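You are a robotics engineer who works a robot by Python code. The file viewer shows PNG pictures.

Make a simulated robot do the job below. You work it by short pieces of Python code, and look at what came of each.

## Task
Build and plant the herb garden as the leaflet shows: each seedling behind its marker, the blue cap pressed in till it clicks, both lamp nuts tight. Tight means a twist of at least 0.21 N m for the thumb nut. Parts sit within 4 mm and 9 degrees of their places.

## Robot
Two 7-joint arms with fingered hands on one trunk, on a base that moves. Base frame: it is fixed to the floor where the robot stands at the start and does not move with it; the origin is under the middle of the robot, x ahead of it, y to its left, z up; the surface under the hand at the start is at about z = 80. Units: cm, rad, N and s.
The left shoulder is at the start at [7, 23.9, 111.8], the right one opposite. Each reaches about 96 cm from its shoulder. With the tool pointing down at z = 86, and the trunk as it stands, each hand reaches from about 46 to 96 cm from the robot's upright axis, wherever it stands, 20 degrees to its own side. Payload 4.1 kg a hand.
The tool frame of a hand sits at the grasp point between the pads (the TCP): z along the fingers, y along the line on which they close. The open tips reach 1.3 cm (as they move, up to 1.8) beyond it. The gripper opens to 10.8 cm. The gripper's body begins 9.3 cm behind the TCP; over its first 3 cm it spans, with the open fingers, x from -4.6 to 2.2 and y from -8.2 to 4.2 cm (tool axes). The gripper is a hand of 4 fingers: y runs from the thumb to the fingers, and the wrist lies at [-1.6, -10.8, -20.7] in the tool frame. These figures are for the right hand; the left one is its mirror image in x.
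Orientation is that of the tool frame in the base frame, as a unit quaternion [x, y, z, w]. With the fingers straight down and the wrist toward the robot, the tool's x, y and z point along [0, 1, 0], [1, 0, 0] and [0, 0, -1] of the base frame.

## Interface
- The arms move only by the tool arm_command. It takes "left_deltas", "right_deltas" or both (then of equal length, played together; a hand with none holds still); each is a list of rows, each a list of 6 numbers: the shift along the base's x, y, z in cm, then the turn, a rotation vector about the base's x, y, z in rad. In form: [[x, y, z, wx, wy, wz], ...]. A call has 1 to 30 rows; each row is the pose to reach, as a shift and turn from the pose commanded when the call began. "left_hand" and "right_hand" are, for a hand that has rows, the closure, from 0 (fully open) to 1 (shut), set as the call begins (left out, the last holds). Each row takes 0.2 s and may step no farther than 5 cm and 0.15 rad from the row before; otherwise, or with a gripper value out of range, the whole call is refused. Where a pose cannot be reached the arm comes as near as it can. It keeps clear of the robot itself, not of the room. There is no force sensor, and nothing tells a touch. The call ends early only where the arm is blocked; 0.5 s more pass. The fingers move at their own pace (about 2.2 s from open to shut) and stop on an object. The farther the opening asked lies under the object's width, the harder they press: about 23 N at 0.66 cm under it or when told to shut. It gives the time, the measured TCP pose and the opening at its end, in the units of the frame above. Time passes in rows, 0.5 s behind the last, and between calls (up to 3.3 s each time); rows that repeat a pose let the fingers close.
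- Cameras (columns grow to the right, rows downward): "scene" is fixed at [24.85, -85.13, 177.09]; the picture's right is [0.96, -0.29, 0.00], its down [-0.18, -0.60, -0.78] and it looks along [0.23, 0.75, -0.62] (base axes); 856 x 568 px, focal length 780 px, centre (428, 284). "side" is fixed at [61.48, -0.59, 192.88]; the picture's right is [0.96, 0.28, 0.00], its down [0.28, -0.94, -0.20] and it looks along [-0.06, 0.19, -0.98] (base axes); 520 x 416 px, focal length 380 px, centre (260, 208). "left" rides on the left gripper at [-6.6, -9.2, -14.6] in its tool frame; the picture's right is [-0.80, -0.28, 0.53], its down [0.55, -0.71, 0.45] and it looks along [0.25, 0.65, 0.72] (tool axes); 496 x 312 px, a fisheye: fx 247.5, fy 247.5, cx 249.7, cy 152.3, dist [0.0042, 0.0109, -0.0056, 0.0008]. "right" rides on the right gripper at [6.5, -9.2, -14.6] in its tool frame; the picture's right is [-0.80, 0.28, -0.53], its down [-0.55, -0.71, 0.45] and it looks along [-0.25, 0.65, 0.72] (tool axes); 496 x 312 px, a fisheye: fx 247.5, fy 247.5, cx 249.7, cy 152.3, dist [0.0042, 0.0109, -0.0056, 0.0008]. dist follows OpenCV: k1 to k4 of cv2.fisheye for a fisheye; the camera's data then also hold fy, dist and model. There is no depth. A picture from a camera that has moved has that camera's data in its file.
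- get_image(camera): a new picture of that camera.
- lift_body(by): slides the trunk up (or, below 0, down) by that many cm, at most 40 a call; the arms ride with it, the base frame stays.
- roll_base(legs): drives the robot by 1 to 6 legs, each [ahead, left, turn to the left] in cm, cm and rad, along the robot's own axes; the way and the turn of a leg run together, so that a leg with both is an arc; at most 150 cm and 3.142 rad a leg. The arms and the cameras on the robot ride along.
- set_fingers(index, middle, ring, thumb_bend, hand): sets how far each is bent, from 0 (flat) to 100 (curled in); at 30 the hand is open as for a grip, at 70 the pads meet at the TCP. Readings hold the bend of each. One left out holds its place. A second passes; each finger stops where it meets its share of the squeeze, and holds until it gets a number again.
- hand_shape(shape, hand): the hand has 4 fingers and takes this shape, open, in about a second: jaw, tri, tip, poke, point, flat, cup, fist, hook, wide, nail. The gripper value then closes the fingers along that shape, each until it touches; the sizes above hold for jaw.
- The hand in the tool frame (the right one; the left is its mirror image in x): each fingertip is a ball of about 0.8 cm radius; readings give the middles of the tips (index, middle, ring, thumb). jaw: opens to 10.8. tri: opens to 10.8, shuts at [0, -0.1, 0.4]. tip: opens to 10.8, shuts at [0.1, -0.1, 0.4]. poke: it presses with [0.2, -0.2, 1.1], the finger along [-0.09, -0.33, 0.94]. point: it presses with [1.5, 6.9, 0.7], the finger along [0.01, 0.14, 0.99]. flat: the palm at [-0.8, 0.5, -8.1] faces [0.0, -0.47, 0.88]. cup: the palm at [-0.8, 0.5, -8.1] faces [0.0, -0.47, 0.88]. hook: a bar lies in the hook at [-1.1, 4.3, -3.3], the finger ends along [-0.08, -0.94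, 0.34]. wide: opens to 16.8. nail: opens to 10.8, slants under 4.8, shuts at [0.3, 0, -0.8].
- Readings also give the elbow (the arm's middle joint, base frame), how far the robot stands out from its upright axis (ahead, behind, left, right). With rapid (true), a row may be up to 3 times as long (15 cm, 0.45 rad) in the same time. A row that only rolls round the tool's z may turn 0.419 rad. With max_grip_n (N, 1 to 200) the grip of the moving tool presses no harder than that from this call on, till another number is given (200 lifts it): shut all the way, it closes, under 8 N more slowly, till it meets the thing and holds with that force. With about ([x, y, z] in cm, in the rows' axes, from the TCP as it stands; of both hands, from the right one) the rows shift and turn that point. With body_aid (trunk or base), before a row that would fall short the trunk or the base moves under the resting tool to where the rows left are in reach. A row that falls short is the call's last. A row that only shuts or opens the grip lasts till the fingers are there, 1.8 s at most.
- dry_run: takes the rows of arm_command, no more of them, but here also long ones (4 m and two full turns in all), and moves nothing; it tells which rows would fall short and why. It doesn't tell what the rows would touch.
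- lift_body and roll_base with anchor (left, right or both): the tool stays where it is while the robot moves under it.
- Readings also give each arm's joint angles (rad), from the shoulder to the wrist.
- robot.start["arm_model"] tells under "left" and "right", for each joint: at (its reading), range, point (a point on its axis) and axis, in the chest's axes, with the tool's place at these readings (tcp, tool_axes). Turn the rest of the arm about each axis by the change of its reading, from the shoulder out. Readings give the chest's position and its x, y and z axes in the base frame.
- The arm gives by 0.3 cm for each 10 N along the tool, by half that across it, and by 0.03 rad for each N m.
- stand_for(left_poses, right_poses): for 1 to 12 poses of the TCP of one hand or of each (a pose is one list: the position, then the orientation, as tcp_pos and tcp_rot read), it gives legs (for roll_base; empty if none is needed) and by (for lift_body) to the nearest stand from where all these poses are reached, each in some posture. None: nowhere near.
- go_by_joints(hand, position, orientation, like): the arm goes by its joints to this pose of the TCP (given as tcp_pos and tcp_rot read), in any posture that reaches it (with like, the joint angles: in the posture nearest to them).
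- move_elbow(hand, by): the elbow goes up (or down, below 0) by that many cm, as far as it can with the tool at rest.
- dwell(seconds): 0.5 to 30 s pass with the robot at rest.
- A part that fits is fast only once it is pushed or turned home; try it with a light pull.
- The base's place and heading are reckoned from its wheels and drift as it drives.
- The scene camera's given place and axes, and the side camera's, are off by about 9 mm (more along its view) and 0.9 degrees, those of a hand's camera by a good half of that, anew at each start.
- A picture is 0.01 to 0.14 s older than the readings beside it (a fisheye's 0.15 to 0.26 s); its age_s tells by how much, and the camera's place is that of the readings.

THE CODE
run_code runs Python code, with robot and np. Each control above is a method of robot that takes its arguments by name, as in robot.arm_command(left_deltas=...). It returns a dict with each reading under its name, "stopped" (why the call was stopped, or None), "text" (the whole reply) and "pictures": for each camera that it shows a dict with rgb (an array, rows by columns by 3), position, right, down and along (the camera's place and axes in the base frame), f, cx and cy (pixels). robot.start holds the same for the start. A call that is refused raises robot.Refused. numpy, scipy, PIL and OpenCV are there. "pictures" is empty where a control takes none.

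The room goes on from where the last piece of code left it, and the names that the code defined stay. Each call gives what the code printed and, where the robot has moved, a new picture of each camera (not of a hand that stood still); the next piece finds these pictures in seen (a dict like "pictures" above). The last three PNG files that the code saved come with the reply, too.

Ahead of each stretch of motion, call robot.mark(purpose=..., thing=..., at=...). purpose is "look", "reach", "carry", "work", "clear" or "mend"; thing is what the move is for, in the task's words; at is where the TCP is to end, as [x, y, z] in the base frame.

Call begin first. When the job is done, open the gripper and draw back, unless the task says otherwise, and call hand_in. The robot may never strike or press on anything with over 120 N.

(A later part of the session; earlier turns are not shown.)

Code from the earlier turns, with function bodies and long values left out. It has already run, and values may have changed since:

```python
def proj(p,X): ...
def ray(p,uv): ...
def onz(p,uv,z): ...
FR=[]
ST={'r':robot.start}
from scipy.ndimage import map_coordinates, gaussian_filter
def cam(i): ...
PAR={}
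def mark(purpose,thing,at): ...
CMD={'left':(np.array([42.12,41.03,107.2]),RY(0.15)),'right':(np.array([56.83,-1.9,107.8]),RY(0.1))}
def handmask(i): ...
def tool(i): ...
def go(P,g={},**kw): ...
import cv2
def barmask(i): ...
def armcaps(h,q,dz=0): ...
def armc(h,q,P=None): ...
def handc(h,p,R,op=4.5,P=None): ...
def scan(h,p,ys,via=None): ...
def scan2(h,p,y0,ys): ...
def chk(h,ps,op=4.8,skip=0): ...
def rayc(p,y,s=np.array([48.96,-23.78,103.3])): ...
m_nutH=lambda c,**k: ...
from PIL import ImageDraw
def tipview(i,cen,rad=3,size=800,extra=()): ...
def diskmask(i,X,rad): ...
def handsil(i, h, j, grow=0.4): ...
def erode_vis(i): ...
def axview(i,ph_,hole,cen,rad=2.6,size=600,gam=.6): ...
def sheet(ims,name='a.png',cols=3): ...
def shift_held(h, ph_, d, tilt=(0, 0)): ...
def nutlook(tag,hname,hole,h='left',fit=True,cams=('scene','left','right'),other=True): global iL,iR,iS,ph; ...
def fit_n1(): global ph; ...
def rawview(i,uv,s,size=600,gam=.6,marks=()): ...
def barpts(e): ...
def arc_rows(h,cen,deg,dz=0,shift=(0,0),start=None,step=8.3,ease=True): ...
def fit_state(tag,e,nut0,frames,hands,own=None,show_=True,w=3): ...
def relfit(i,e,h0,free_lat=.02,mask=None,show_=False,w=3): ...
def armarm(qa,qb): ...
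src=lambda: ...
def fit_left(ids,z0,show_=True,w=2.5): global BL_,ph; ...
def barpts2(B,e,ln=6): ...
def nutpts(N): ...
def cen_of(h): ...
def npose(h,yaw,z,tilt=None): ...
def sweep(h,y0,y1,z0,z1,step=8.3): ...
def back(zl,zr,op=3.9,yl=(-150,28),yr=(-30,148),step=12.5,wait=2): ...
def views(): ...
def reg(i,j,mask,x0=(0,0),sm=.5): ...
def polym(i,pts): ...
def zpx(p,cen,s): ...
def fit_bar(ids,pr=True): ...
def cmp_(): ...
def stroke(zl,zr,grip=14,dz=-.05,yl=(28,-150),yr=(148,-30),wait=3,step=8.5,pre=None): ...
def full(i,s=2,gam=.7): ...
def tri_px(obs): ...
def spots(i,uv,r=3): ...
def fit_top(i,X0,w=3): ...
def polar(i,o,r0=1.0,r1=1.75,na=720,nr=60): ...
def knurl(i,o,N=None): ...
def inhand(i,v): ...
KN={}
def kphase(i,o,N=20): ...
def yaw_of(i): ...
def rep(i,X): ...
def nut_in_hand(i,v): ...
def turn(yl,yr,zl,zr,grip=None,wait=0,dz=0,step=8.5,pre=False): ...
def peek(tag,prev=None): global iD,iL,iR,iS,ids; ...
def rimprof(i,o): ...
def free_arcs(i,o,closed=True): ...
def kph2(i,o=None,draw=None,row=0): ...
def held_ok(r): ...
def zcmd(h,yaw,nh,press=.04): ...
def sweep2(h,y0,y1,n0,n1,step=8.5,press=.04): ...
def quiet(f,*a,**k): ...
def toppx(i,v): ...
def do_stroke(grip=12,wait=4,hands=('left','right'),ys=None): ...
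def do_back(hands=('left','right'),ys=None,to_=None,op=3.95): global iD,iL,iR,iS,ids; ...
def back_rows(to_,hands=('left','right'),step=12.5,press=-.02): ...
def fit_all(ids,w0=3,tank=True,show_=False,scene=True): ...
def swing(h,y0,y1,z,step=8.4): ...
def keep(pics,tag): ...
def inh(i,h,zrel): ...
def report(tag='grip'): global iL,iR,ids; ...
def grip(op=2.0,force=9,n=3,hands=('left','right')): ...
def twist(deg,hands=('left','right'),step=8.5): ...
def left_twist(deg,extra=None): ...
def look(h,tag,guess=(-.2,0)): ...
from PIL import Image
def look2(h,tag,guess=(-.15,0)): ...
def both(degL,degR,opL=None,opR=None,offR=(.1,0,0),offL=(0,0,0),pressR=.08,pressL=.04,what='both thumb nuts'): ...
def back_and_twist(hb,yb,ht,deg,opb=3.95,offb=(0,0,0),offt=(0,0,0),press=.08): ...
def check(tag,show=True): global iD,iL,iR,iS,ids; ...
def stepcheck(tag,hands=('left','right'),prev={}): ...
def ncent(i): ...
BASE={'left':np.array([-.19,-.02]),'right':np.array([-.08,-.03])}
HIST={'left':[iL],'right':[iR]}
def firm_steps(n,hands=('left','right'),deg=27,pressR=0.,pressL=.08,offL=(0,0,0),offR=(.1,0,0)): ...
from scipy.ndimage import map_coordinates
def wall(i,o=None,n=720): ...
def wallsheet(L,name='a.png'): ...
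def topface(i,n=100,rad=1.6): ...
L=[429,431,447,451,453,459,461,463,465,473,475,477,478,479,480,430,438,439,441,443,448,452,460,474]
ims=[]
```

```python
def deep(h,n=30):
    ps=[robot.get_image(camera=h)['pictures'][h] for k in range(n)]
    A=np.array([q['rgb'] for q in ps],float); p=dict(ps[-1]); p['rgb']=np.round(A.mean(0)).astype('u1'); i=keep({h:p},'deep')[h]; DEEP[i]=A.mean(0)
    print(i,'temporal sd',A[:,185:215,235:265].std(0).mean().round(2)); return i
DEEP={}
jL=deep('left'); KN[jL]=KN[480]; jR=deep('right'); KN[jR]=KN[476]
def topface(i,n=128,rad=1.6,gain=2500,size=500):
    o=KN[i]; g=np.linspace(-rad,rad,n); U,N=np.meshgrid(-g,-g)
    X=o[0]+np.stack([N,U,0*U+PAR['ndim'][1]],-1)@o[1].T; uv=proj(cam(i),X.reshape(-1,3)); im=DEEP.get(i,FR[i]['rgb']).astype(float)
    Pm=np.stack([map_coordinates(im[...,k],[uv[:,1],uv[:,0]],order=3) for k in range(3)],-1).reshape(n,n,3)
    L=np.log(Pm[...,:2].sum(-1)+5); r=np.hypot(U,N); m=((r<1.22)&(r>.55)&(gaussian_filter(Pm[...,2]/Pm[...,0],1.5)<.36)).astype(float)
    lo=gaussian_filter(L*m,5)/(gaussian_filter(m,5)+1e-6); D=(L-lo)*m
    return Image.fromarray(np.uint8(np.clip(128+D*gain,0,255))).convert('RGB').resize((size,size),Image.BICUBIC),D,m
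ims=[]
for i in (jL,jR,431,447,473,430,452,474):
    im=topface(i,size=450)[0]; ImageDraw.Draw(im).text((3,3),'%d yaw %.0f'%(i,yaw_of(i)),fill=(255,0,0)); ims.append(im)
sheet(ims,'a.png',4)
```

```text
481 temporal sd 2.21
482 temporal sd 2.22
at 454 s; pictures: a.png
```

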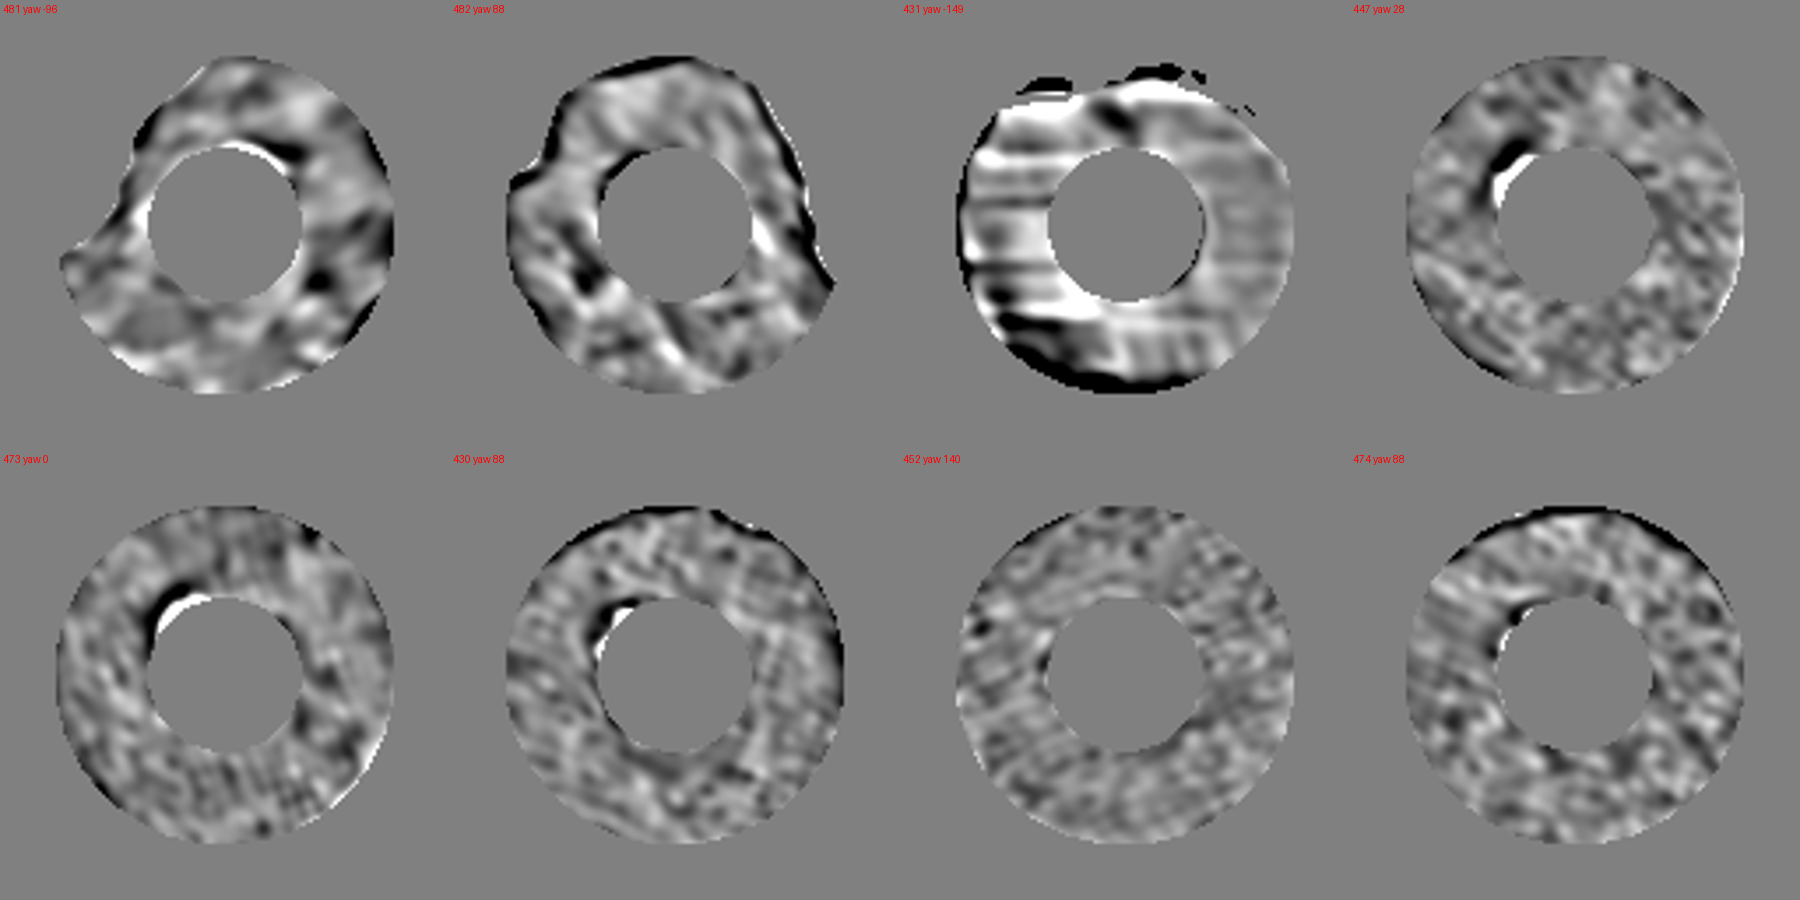

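```python
BASE['left']=np.array([-.24,-.02])
firm_steps(2,('left',),deg=26.5,pressL=.12,offL=(0,.05,0))
jL=deep('left',16); KN[jL]=KN[HIST['left'][-1]]
sheet([topface(i,size=500,gain=1200)[0] for i in (431,HIST['left'][-2],jL)],'c.png',3)
```

```text
f 483 left yaw -122.2 (err 0.35) err [ 0.02  0.14 -0.08] open 1.92 tips [[-0.88, 1.69], [0.86, 1.31], [0.15, -1.83]] in hand [[0.24, -0.06], [-0.71, 0.0], [0.2, -0.08]] z -0.88 rms 1.6 knurl (9.4, 0.026, 0.009)
stop
484 temporal sd 2.71
at 456 s; pictures: scene, left, side, b.png, a.png, c.png
```

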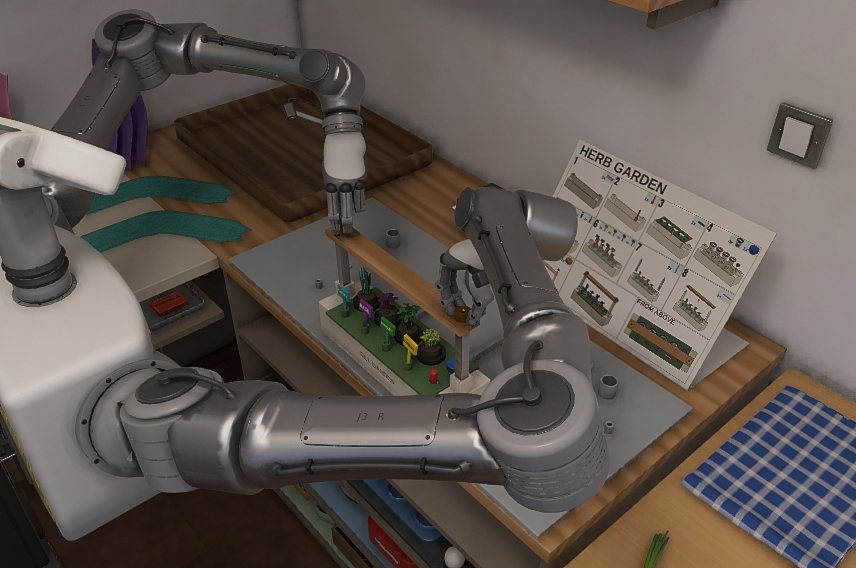

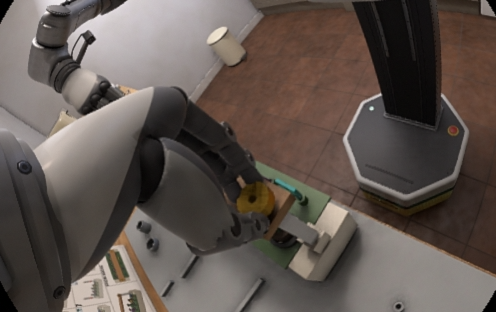

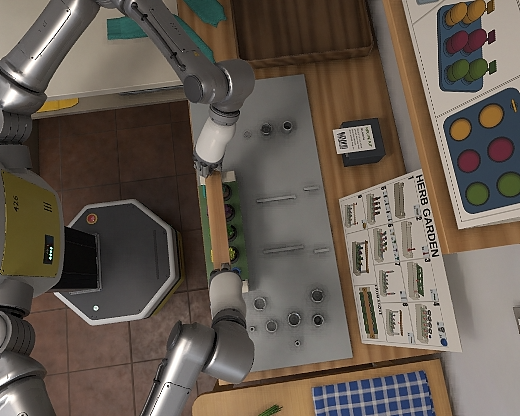

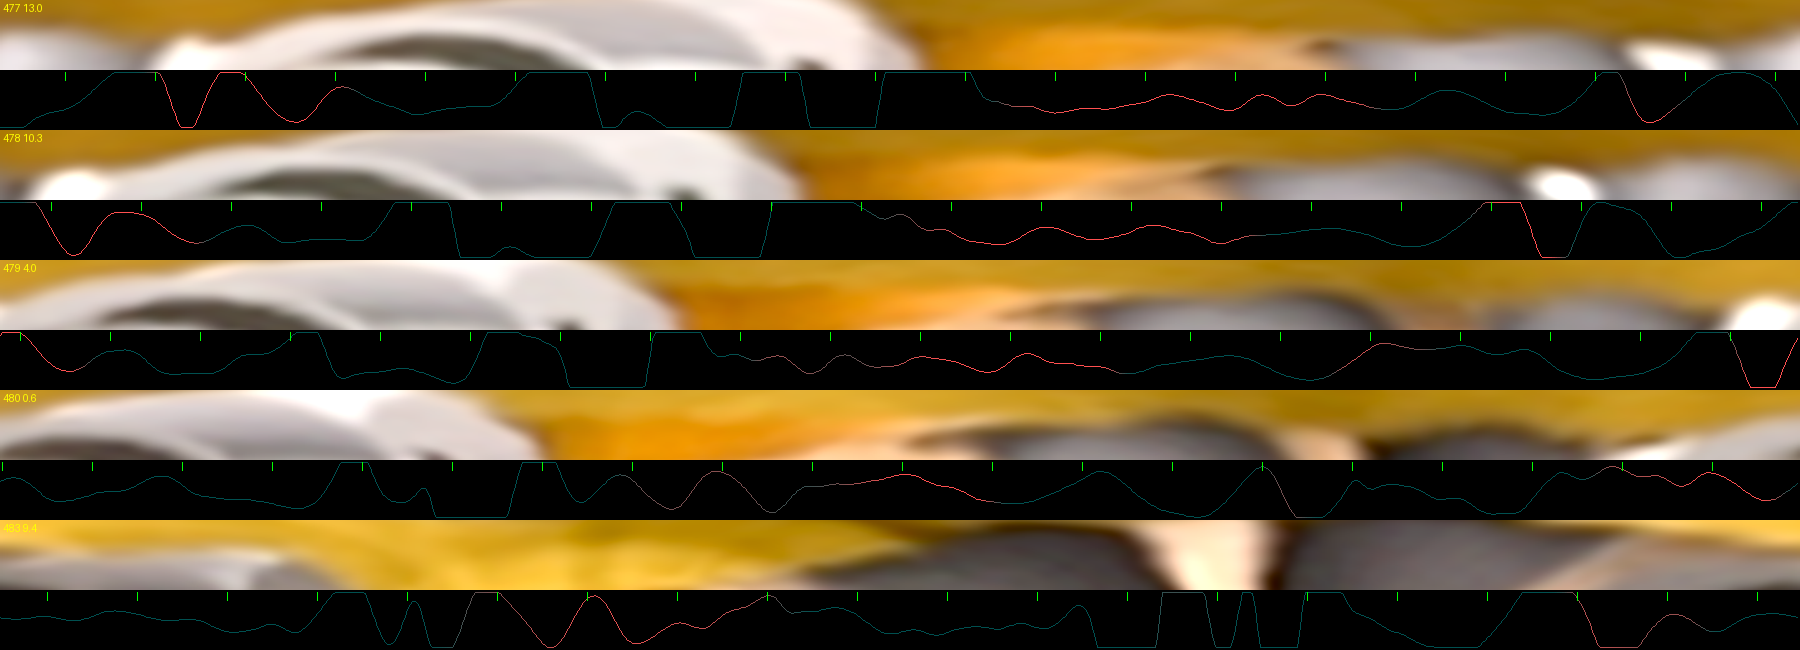

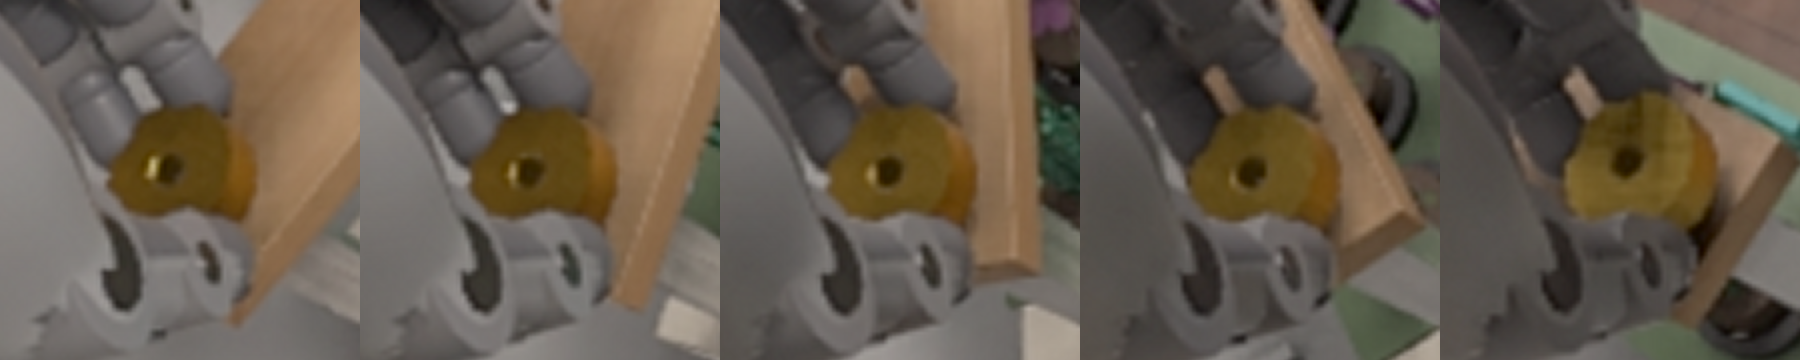

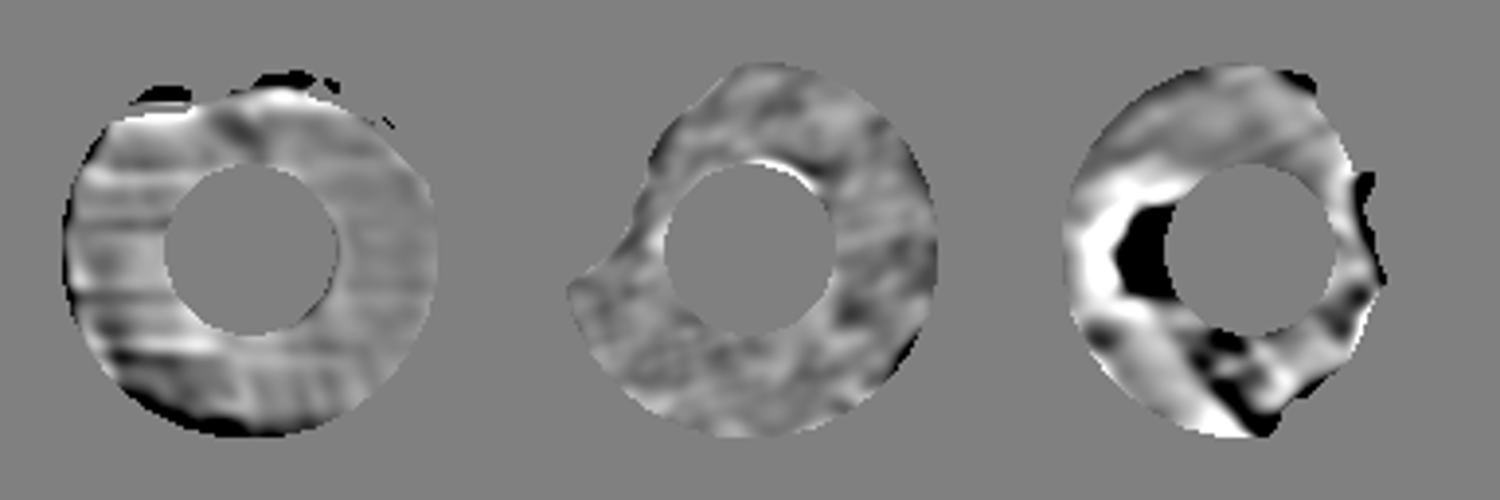

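```python
from scipy.optimize import least_squares
from scipy.spatial.transform import Rotation as Rot_
def cam_shift(iA,iB,show=None):
    A=cv2.cvtColor(FR[iA]['rgb'],cv2.COLOR_RGB2GRAY); B=cv2.cvtColor(FR[iB]['rgb'],cv2.COLOR_RGB2GRAY); c=cam(iA)
    gy,gx=np.mgrid[0:312,0:496]; m=(cv2.dilate((handmask(iA)>0).astype('u1'),np.ones((25,25),'u1'))==0)&(np.hypot(gx-250,gy-152)<255)&(np.hypot(gx-250,gy-200)>45)
    try: m&=cv2.dilate((barmask(iA)>0).astype('u1'),np.ones((15,15),'u1'))==0
    except Exception as e: pass
    pts=cv2.goodFeaturesToTrack(A,400,.004,6,mask=m.astype('u1'),blockSize=7)
    B2=np.clip(B*(A[m].mean()/B[m].mean()),0,255).astype('u1')
    q,st,er=cv2.calcOpticalFlowPyrLK(A,B2,pts,None,winSize=(15,15),maxLevel=2,criteria=(3,60,.001)); ok=st[:,0]>0; p=pts[ok,0]; q=q[ok,0]
    X=[];P_=[];Q=[]
    for a,b in zip(p,q):
        x=onz(c,a,81.1); v=x-c['position']
        dn=np.linalg.norm(proj(c,x)-a)<.5 and v[2]<0 and np.linalg.norm(v)<200
        if dn and x[0]>41 and x[0]<100 and abs(x[1]+10)<55: pass
        elif dn:
            x=onz(c,a,0.) 
            if np.linalg.norm(x-c['position'])>400: x=c['position']+v/np.linalg.norm(v)*300
        else: continue
        X.append(x);P_.append(a);Q.append(b)
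    X=np.array(X);P_=np.array(P_);Q=np.array(Q); t0=tool(iA)[0]
    def res(z): 
        Rm=Rot_.from_rotvec(z[:3]).as_matrix(); return ((proj(c,(X-t0-z[3:])@Rm+t0)-proj(c,X))-(Q-P_)).ravel()
    s=least_squares(res,np.zeros(6),loss='cauchy',f_scale=.12); r=res(s.x).reshape(-1,2)
    print('  shift %d->%d'%(iA,iB),'rot deg',np.degrees(s.x[:3]).round(3),'tcp move',s.x[3:].round(3),'n',len(X),'med res %.2f'%np.median(np.linalg.norm(r,axis=1)))
    return s.x
jA=jL
mark('reach','thumb nut (re-centre the grip)',CMD['left'][0])
quiet(go,{'left':[CMD['left']]*2},{'left':1-3.6/10.8})
jB=deep('left',16)
cam_shift(jA,jB)
i,xy=look2('left','open'); HIST['left'].append(i); KN[jB]=KN[i]
print(kph2(jB))
sheet([topface(i,size=500,gain=1200)[0] for i in (431,jB)]+[rawview(jB,(250,203),45,size=500,gam=.7)],'c.png',3)
```

```text
485 temporal sd 2.2
  shift 484->485 rot deg [ 0.11  0.21 -1.23] tcp move [-0.21 -0.15 -0.29] n 18 med res 0.22
  open 486 left yaw -122.7 (err -0.22) err [-0.09 -0.02  0.02] open 3.39 tips [[-0.96, 2.49], [0.93, 2.42], [0.26, -2.7]] in hand [[-0.46, -0.06], [-0.46, -0.06], [0.13, 0.25]] z -0.93 rms 1.1 knurl (10.7, 0.007, 0.003)
(10.7, 0.007, 0.003)
at 458 s; pictures: scene, left, side, c.png
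```

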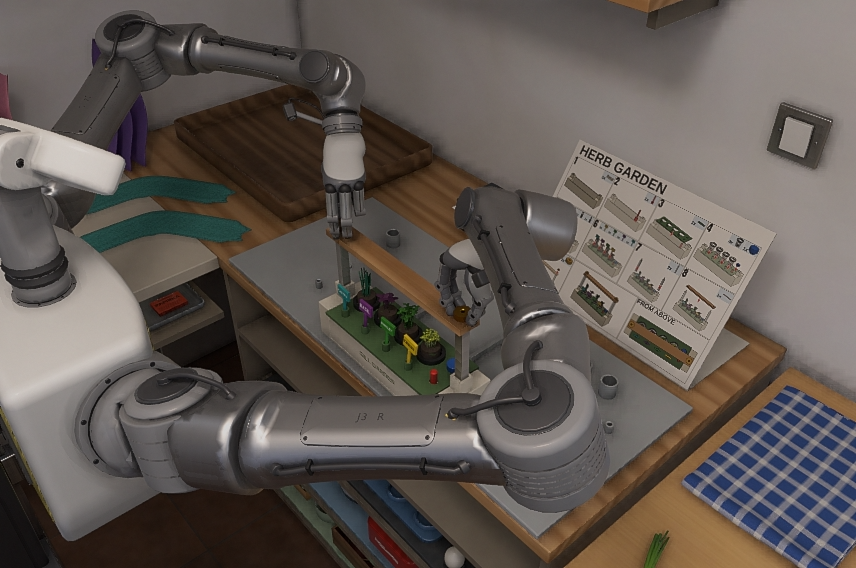

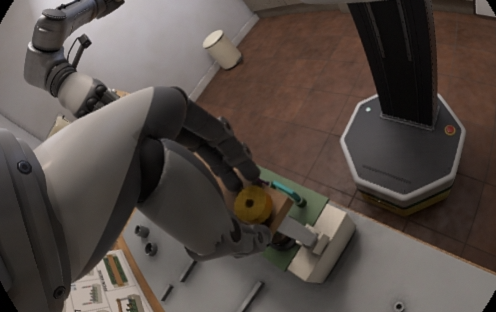

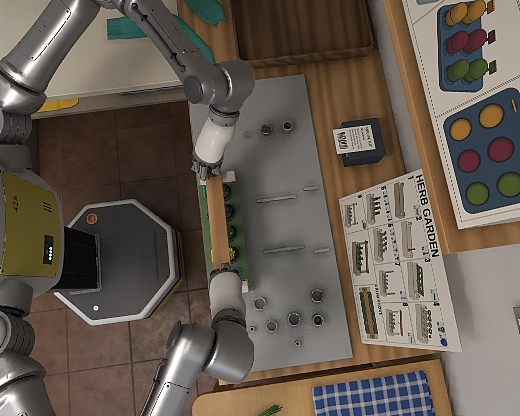

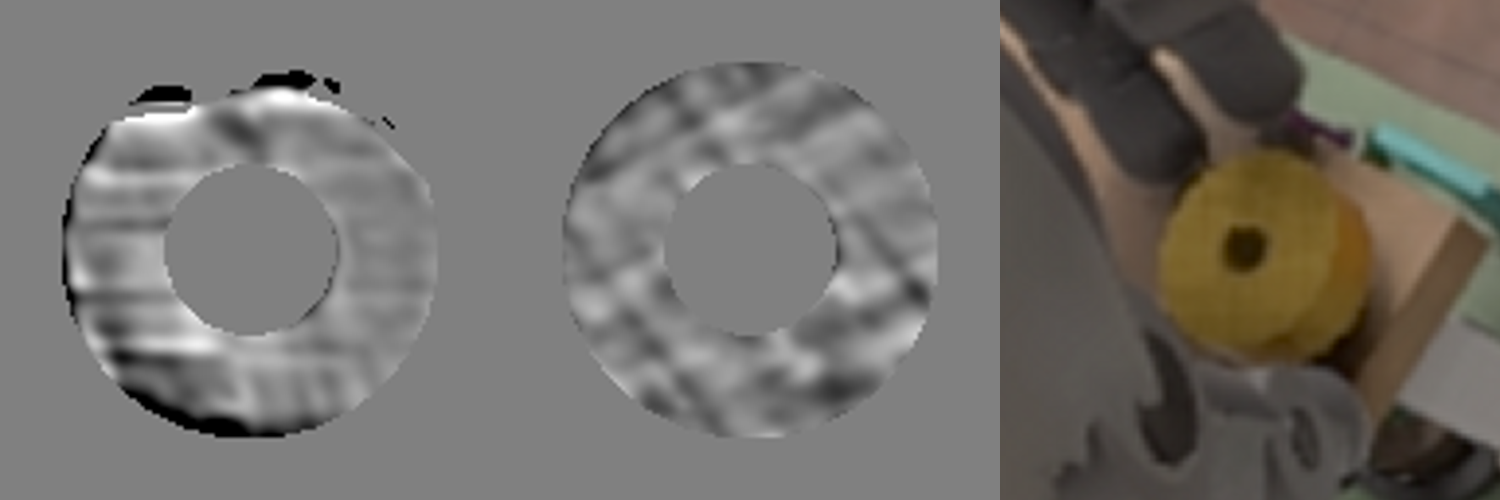

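```python
def rawhp(i,s=26,size=600,gain=1500):
    im=DEEP.get(i,FR[i]['rgb']).astype(float); L=np.log(im[...,:2].sum(-1)+5); m=(gaussian_filter(im[...,2]/(im[...,0]+1),.7)<.36).astype(float)
    m=cv2.erode(m,np.ones((3,3))); lo=gaussian_filter(L*m,2.5)/(gaussian_filter(m,2.5)+1e-6); D=np.clip(128+(L-lo)*m*gain,0,255)
    return Image.fromarray(D[203-s:203+s,250-s:250+s].astype('u1')).convert('RGB').resize((size,size),Image.BICUBIC)
sheet([rawhp(i) for i in (431,465,484,485,443,448)],'a.png',3)
def cam_shift(iA,iB):
    A=cv2.cvtColor(FR[iA]['rgb'],cv2.COLOR_RGB2GRAY); B=cv2.cvtColor(FR[iB]['rgb'],cv2.COLOR_RGB2GRAY); c=cam(iA)
    gy,gx=np.mgrid[0:312,0:496]; left=FR[iA].get('cam',None)
    hm=handmask(iA)>0
    m=(cv2.dilate(hm.astype('u1'),np.ones((21,21),'u1'))==0)&(np.hypot(gx-250,gy-152)<255)&(np.hypot(gx-250,gy-200)>45)
    pts=cv2.goodFeaturesToTrack(A,500,.0005,6,mask=m.astype('u1'),blockSize=7)
    B2=np.clip(B*(A[m].mean()/B[m].mean()),0,255).astype('u1')
    q,st,er=cv2.calcOpticalFlowPyrLK(A,B2,pts,None,winSize=(17,17),maxLevel=2,criteria=(3,60,.001)); ok=st[:,0]>0; p=pts[ok,0]; q=q[ok,0]
    X=[];P_=[];Q=[]
    for a,b in zip(p,q):
        x=onz(c,a,81.1); v=x-c['position']
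        if not(np.linalg.norm(proj(c,x)-a)<.5 and v[2]<0): continue
        if not(x[0]>41 and x[0]<100 and abs(x[1]+10)<55):
            x=onz(c,a,0.)
            if np.linalg.norm(x-c['position'])>400: x=c['position']+v/np.linalg.norm(v)*300
        X.append(x);P_.append(a);Q.append(b)
    X=np.array(X);P_=np.array(P_);Q=np.array(Q); t0=tool(iA)[0]
    def res(z): 
        Rm=Rot_.from_rotvec(z[:3]).as_matrix(); return ((proj(c,(X-t0-z[3:])@Rm+t0)-proj(c,X))-(Q-P_)).ravel()
    s=least_squares(res,np.zeros(6),loss='soft_l1',f_scale=.3); s=least_squares(res,s.x,loss='cauchy',f_scale=.12); r=res(s.x).reshape(-1,2)
    print('  shift %d->%d'%(iA,iB),'rot deg',np.degrees(s.x[:3]).round(3),'tcp move',s.x[3:].round(3),'n',len(X),'med res %.2f'%np.median(np.linalg.norm(r,axis=1)))
    im=Image.fromarray(FR[iA]['rgb']).resize((1488,936),Image.BICUBIC); dr=ImageDraw.Draw(im)
    for a,b,e in zip(P_,Q,np.linalg.norm(r,axis=1)): dr.line([*(a*3),*(a*3+(b-a)*9)],fill=(0,255,0) if e<.35 else (255,0,0),width=2)
    im.save('b.png'); return s.x
z=cam_shift(484,485)
```

```text
shift 484->485 rot deg [ 0.08  0.1  -1.24] tcp move [-0.24 -0.05 -0.08] n 448 med res 0.18
at 458 s; pictures: a.png, b.png
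```

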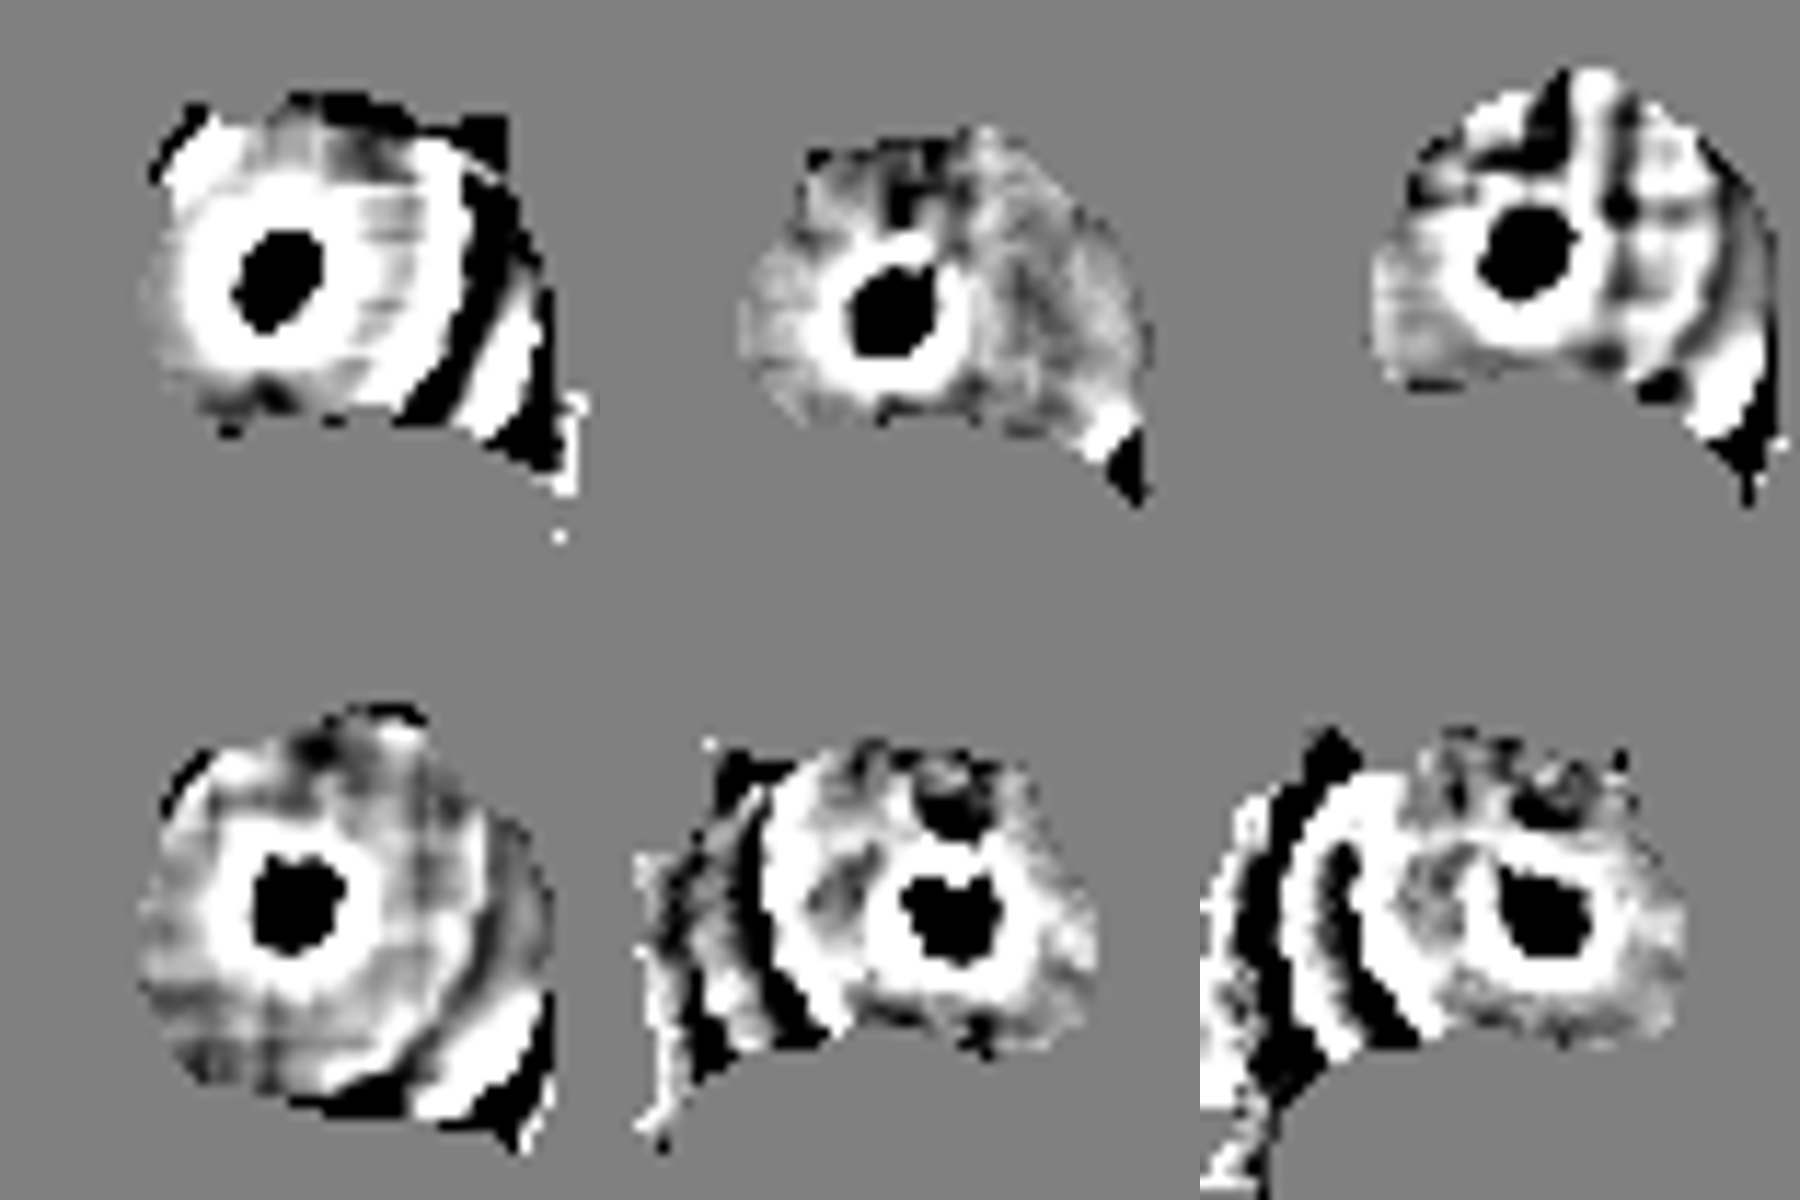

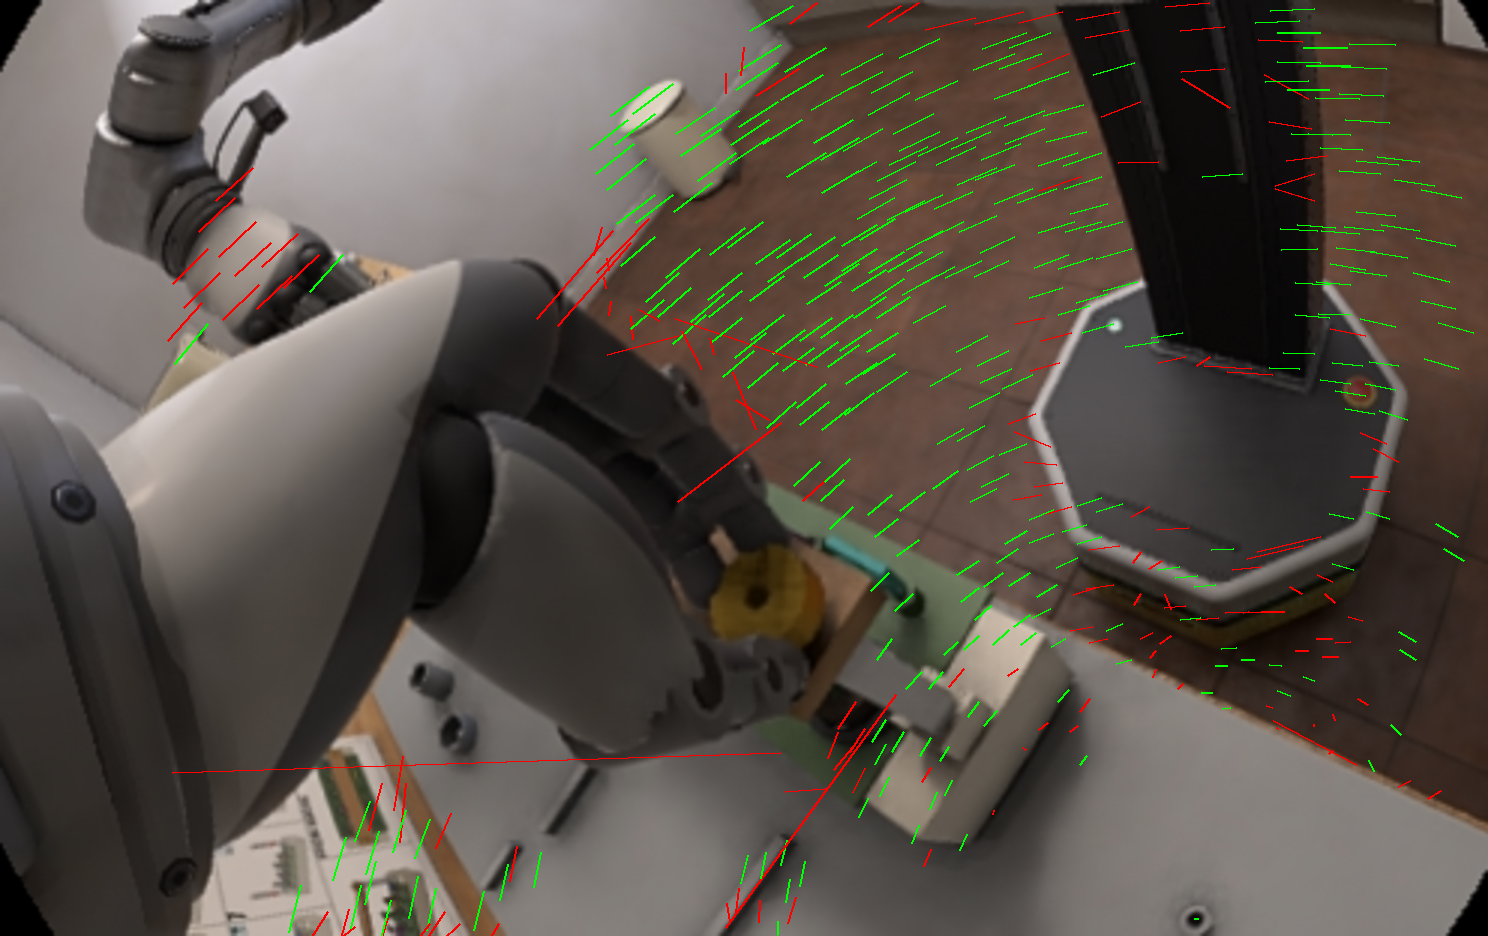

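```python
def rel_rot(iA,yA,iB,yB,dbg=False):
    cA=dict(cam(iA)); tA=tool(iA)[0]; tB=tool(iB)[0]
    gy,gx=np.mgrid[0:312,0:496]; uv=np.stack([gx,gy],-1).astype(float); d=ray(cA,uv); o=np.array(cA['position'])
    with np.errstate(all='ignore'):
        s1=(81.1-o[2])/d[...,2]; X1=o+d*s1[...,None]; s0=(0-o[2])/d[...,2]
    ontab=(s1>0)&(X1[...,0]>41)&(X1[...,0]<100)&(abs(X1[...,1]+10)<55); s=np.where(ontab,s1,np.where((s0>0)&(s0<300),s0,300)); X=o+d*s[...,None]
    def mv(X,z):
        Rm=Rot_.from_rotvec(z[:3]).as_matrix()@Rot_.from_rotvec([0,0,np.radians(yB-yA)]).as_matrix(); return proj(cA,(X-tA-z[3:])@Rm+tA)
    z=np.zeros(6); A=cv2.cvtColor(FR[iA]['rgb'],cv2.COLOR_RGB2GRAY); B=cv2.cvtColor(FR[iB]['rgb'],cv2.COLOR_RGB2GRAY).astype('f4')
    hm=cv2.dilate(((handmask(iA)>0)|(np.hypot(gx-250,gy-152)>262)|(np.hypot(gx-250,gy-200)<45)).astype('u1'),np.ones((21,21),'u1'))
    onmat=ontab&(X1[...,0]>55.5); floor=(~ontab)&(s0>0)&(s0<300)&(X1[...,0]<39)
    for it in range(3):
        w=mv(X,z).astype('f4'); Bw=cv2.remap(B,w[...,0],w[...,1],cv2.INTER_CUBIC); hb=cv2.remap(hm,w[...,0],w[...,1],cv2.INTER_NEAREST,borderMode=cv2.BORDER_CONSTANT,borderValue=1)
        m=(hm==0)&(cv2.dilate(hb,np.ones((9,9),'u1'))==0)&(onmat|floor)
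        Bw=np.clip(Bw*(A[m].mean()/Bw[m].mean()),0,255).astype('u1')
        pts=cv2.goodFeaturesToTrack(A,500,.0005,6,mask=m.astype('u1'),blockSize=7)
        q,st,er=cv2.calcOpticalFlowPyrLK(A,Bw,pts,None,winSize=(17,17),maxLevel=2,criteria=(3,60,.001)); ok=st[:,0]>0; p=pts[ok,0]; q=q[ok,0]
        Xp=X[p[:,1].astype(int),p[:,0].astype(int)]; Q=np.stack([map_coordinates(w[...,k],[q[:,1],q[:,0]],order=1) for k in(0,1)],-1)
        res=lambda z:np.r_[(mv(Xp,z)-Q).ravel(),(z[3:]-(tB-tA))/.6]
        z=least_squares(res,z,loss='soft_l1',f_scale=.3).x; z=least_squares(res,z,loss='cauchy',f_scale=.15).x
    r=np.linalg.norm(mv(Xp,z)-Q,axis=1)
    print('%d(%g)->%d(%g)'%(iA,yA,iB,yB),'extra rot',np.degrees(z[:3]).round(2),'move',z[3:].round(2),'n',len(p),'med %.2f'%np.median(r)); return z
for a in [(429,-90,444,-90),(429,-90,463,-84),(429,-90,480,-96),(429,-90,479,-72),(429,-90,465,-115),(429,-90,485,-122.5),(431,-149,485,-122.5),(485,-122.5,484,-122.5),(442,-31,459,-26),(442,-31,477,-24),(442,-31,461,-53),(442,-31,478,-48),(473,0,475,0),(473,0,453,1)]: rel_rot(*a)
print()
for a in [(430,88,438,88),(430,88,474,88),(430,88,476,88),(430,88,462,86),(430,88,460,113),(430,88,439,61),(439,61,464,55),(439,61,441,34),(441,34,466,24),(441,34,443,7),(443,7,448,-20)]: rel_rot(*a)
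```

```text
429(-90)->444(-90) extra rot [-0.07 -0.3  -0.16] move [-0.03  0.06  0.04] n 377 med 0.14
429(-90)->463(-84) extra rot [-0.01 -0.38  0.02] move [-0.03  0.15  0.01] n 324 med 0.24
429(-90)->480(-96) extra rot [-0.22 -0.36  0.66] move [ 0.09  0.32 -0.05] n 375 med 0.21
429(-90)->479(-72) extra rot [-0.31 -0.16  0.36] move [-0.04  0.5  -0.28] n 288 med 0.43
429(-90)->465(-115) extra rot [-0.2   0.03  0.02] move [0.16 0.09 0.01] n 316 med 0.76
429(-90)->485(-122.5) extra rot [-0.3  -0.07 -0.99] move [-0.03 -0.02 -0.93] n 252 med 14.54
431(-149)->485(-122.5) extra rot [ 0.43  0.55 -1.6 ] move [ 0.05 -1.07 -1.23] n 167 med 1.79
485(-122.5)->484(-122.5) extra rot [-0.08 -0.1   1.25] move [0.23 0.07 0.09] n 390 med 0.19
442(-31)->459(-26) extra rot [0.31 0.34 0.16] move [ 0.06 -0.22  0.09] n 249 med 0.77
442(-31)->477(-24) extra rot [0.42 0.04 0.39] move [ 0.27 -0.22  0.04] n 227 med 0.83
442(-31)->461(-53) extra rot [0.28 0.43 0.58] move [ 0.95 -0.15 -0.12] n 260 med 0.78
442(-31)->478(-48) extra rot [0.08 0.44 0.77] move [ 0.69  0.01 -0.21] n 270 med 0.71
473(0)->475(0) extra rot [ 0.08 -0.02 -0.04] move [-0.06  0.2  -0.19] n 199 med 0.32
473(0)->453(1) extra rot [0.2  0.41 0.27] move [ 0.13  0.14 -0.1 ] n 193 med 0.71

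430(88)->438(88) extra rot [-0.01  0.11 -0.46] move [ 0.13 -0.05 -0.12] n 282 med 0.23
430(88)->474(88) extra rot [-0.05  0.07 -0.12] move [ 0.09 -0.13 -0.15] n 286 med 0.27
430(88)->476(88) extra rot [-0.19  0.11 -0.28] move [ 0.03 -0.08 -0.21] n 288 med 0.30
430(88)->462(86) extra rot [-0.3   0.43  0.  ] move [ 0.15 -0.01 -0.06] n 277 med 0.31
430(88)->460(113) extra rot [ 0.47 -0.73  0.23] move [-0.53 -1.81 -0.05] n 300 med 1.67
430(88)->439(61) extra rot [ 0.16  0.44 -0.16] move [ 0.2  -0.43 -0.09] n 212 med 0.96
439(61)->464(55) extra rot [-0.36 -0.3   0.44] move [-0.08  0.04  0.07] n 323 med 0.53
439(61)->441(34) extra rot [-2.07 -2.49 -0.16] move [-4.22  2.51  4.58] n 152 med 3.47
441(34)->466(24) extra rot [-0.6   0.04  1.17] move [ 0.58 -0.08  0.27] n 240 med 2.20
441(34)->443(7) extra rot [-0.56 -0.25 -0.04] move [-0.58  0.97  1.25] n 152 med 7.56
443(7)->448(-20) extra rot [-2.26 16.    2.22] move [ 8.6  -0.35  7.95] n 107 med 19.14
at 458 s; pictures: none, as the robot has not moved
```

```python
j0=deep('right',8); KN[j0]=KN[476]
both(None,13,pressR=.06,offR=(.1,0,0),what='first thumb nut (last twist)')
i,xy=look2('right','nip'); j1=deep('right',8); KN[j1]=KN[i]
z=rel_rot(j0,88,j1,75)
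sheet([rawview(k,(250,203),45,size=500,gam=.7) for k in (j0,j1)],'a.png',2)
```

```text
487 temporal sd 1.79
  nip 488 right yaw 74.9 (err -0.06) err [-0.13  0.14  0.11] open 2.05 tips [[1.04, 1.56], [-0.98, 1.72], [-0.02, -1.87]] in hand [[0.05, 0.05], [0.05, 0.05], [0.04, 0.04]] z -0.92 rms 0.9 knurl (17.4, 0.012, 0.005)
489 temporal sd 1.42
487(88)->489(75) extra rot [0.11 0.33 0.75] move [-0.02  0.12 -0.09] n 200 med 0.66
at 459 s; pictures: scene, right, side, a.png
```

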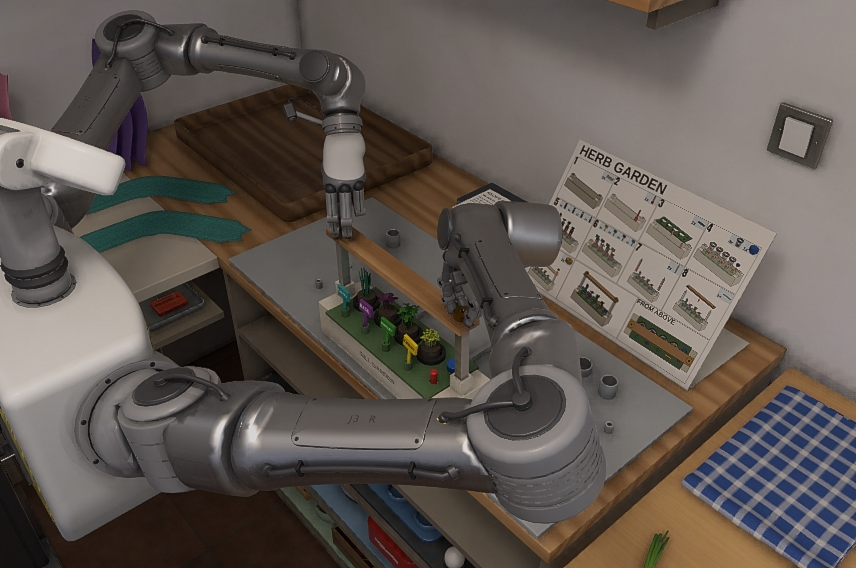

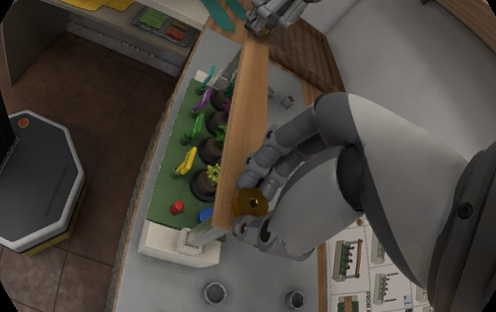

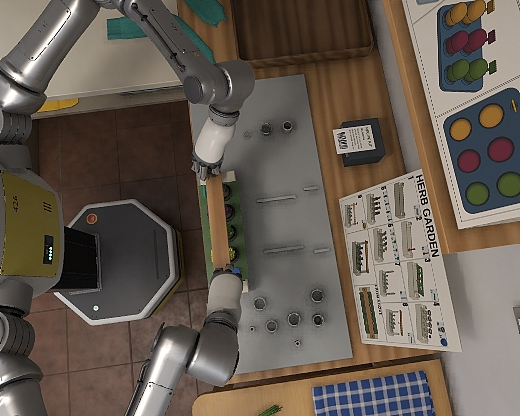

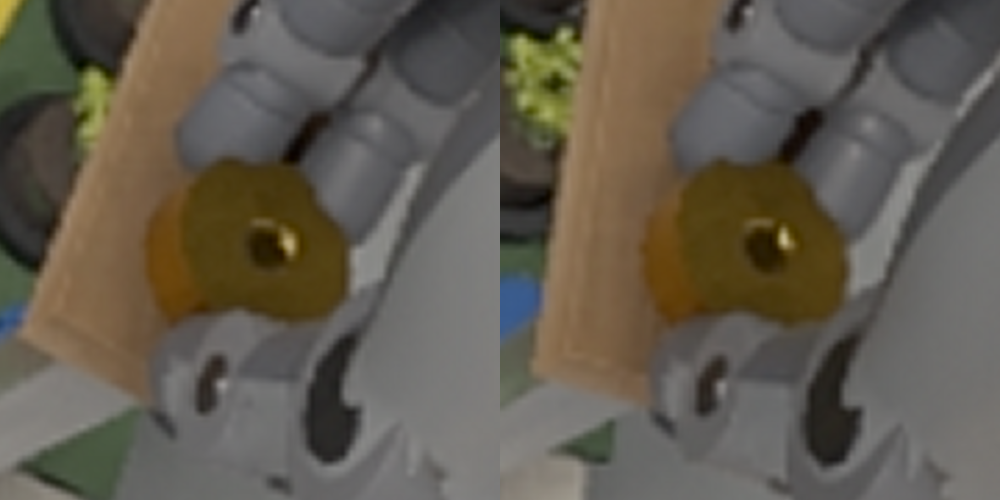

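```python
BASE['right']=np.array([.05,.05]); yp=75; jp=j1; lag=.75; LOGR=[j0,j1]
for k in range(3):
    both(None,13,pressR=.06,offR=(.1,0,0),what='first thumb nut (last twist)')
    i,xy=look2('right','nip'); jn=deep('right',8); KN[jn]=KN[i]; LOGR.append(jn)
    z=rel_rot(jp,yp,jn,yp-13); lag+=np.degrees(z[2]); yp-=13; jp=jn; print('lag %.2f'%lag)
    t=np.array(ST['r']['right_fingertips'])
    if abs(xy[1]-.05)>.12 or abs(xy[0]-.05)>.2 or lag>1.3 or abs(t[0,1]-t[1,1])>.33: print('stop'); break
sheet([rawview(k,(250,203),45,size=360,gam=.7) for k in LOGR],'a.png',5)
```

```text
nip 490 right yaw 61.7 (err -0.25) err [-0.1   0.21  0.1 ] open 2.1 tips [[0.97, 1.54], [-0.98, 1.72], [-0.02, -1.87]] in hand [[-0.01, 0.08], [-0.01, 0.08], [-0.0, 0.09]] z -0.80 rms 1.0 knurl (6.8, 0.014, 0.007)
491 temporal sd 2.15
489(75)->491(62) extra rot [-0.29  0.03 -0.43] move [-0.03  0.    0.03] n 259 med 0.59
lag 0.32
  nip 492 right yaw 49.2 (err 0.21) err [-0.02  0.02  0.15] open 2.03 tips [[0.97, 1.54], [-0.91, 1.64], [-0.06, -1.88]] in hand [[-0.02, 0.05], [-0.02, 0.05], [-0.02, 0.05]] z -0.90 rms 0.9 knurl (11.0, 0.016, 0.011)
493 temporal sd 1.45
491(62)->493(49) extra rot [-0.1  -1.   -0.16] move [-1.76 -0.31  0.37] n 305 med 1.33
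lag 0.16
  nip 494 right yaw 36.5 (err 0.46) err [ 0.   -0.18  0.26] open 2.0 tips [[0.97, 1.54], [-0.88, 1.33], [-0.05, -2.12]] in hand [[-0.13, 0.31], [-0.12, 0.3], [0.46, 0.02]] z -0.99 rms 0.9 knurl (10.5, 0.001, 0.005)
495 temporal sd 2.04
493(49)->495(36) extra rot [-0.39 -0.47  0.84] move [-0.7   0.3   0.64] n 228 med 1.39
lag 1.00
stop
at 462 s; pictures: scene, right, side, a.png
```

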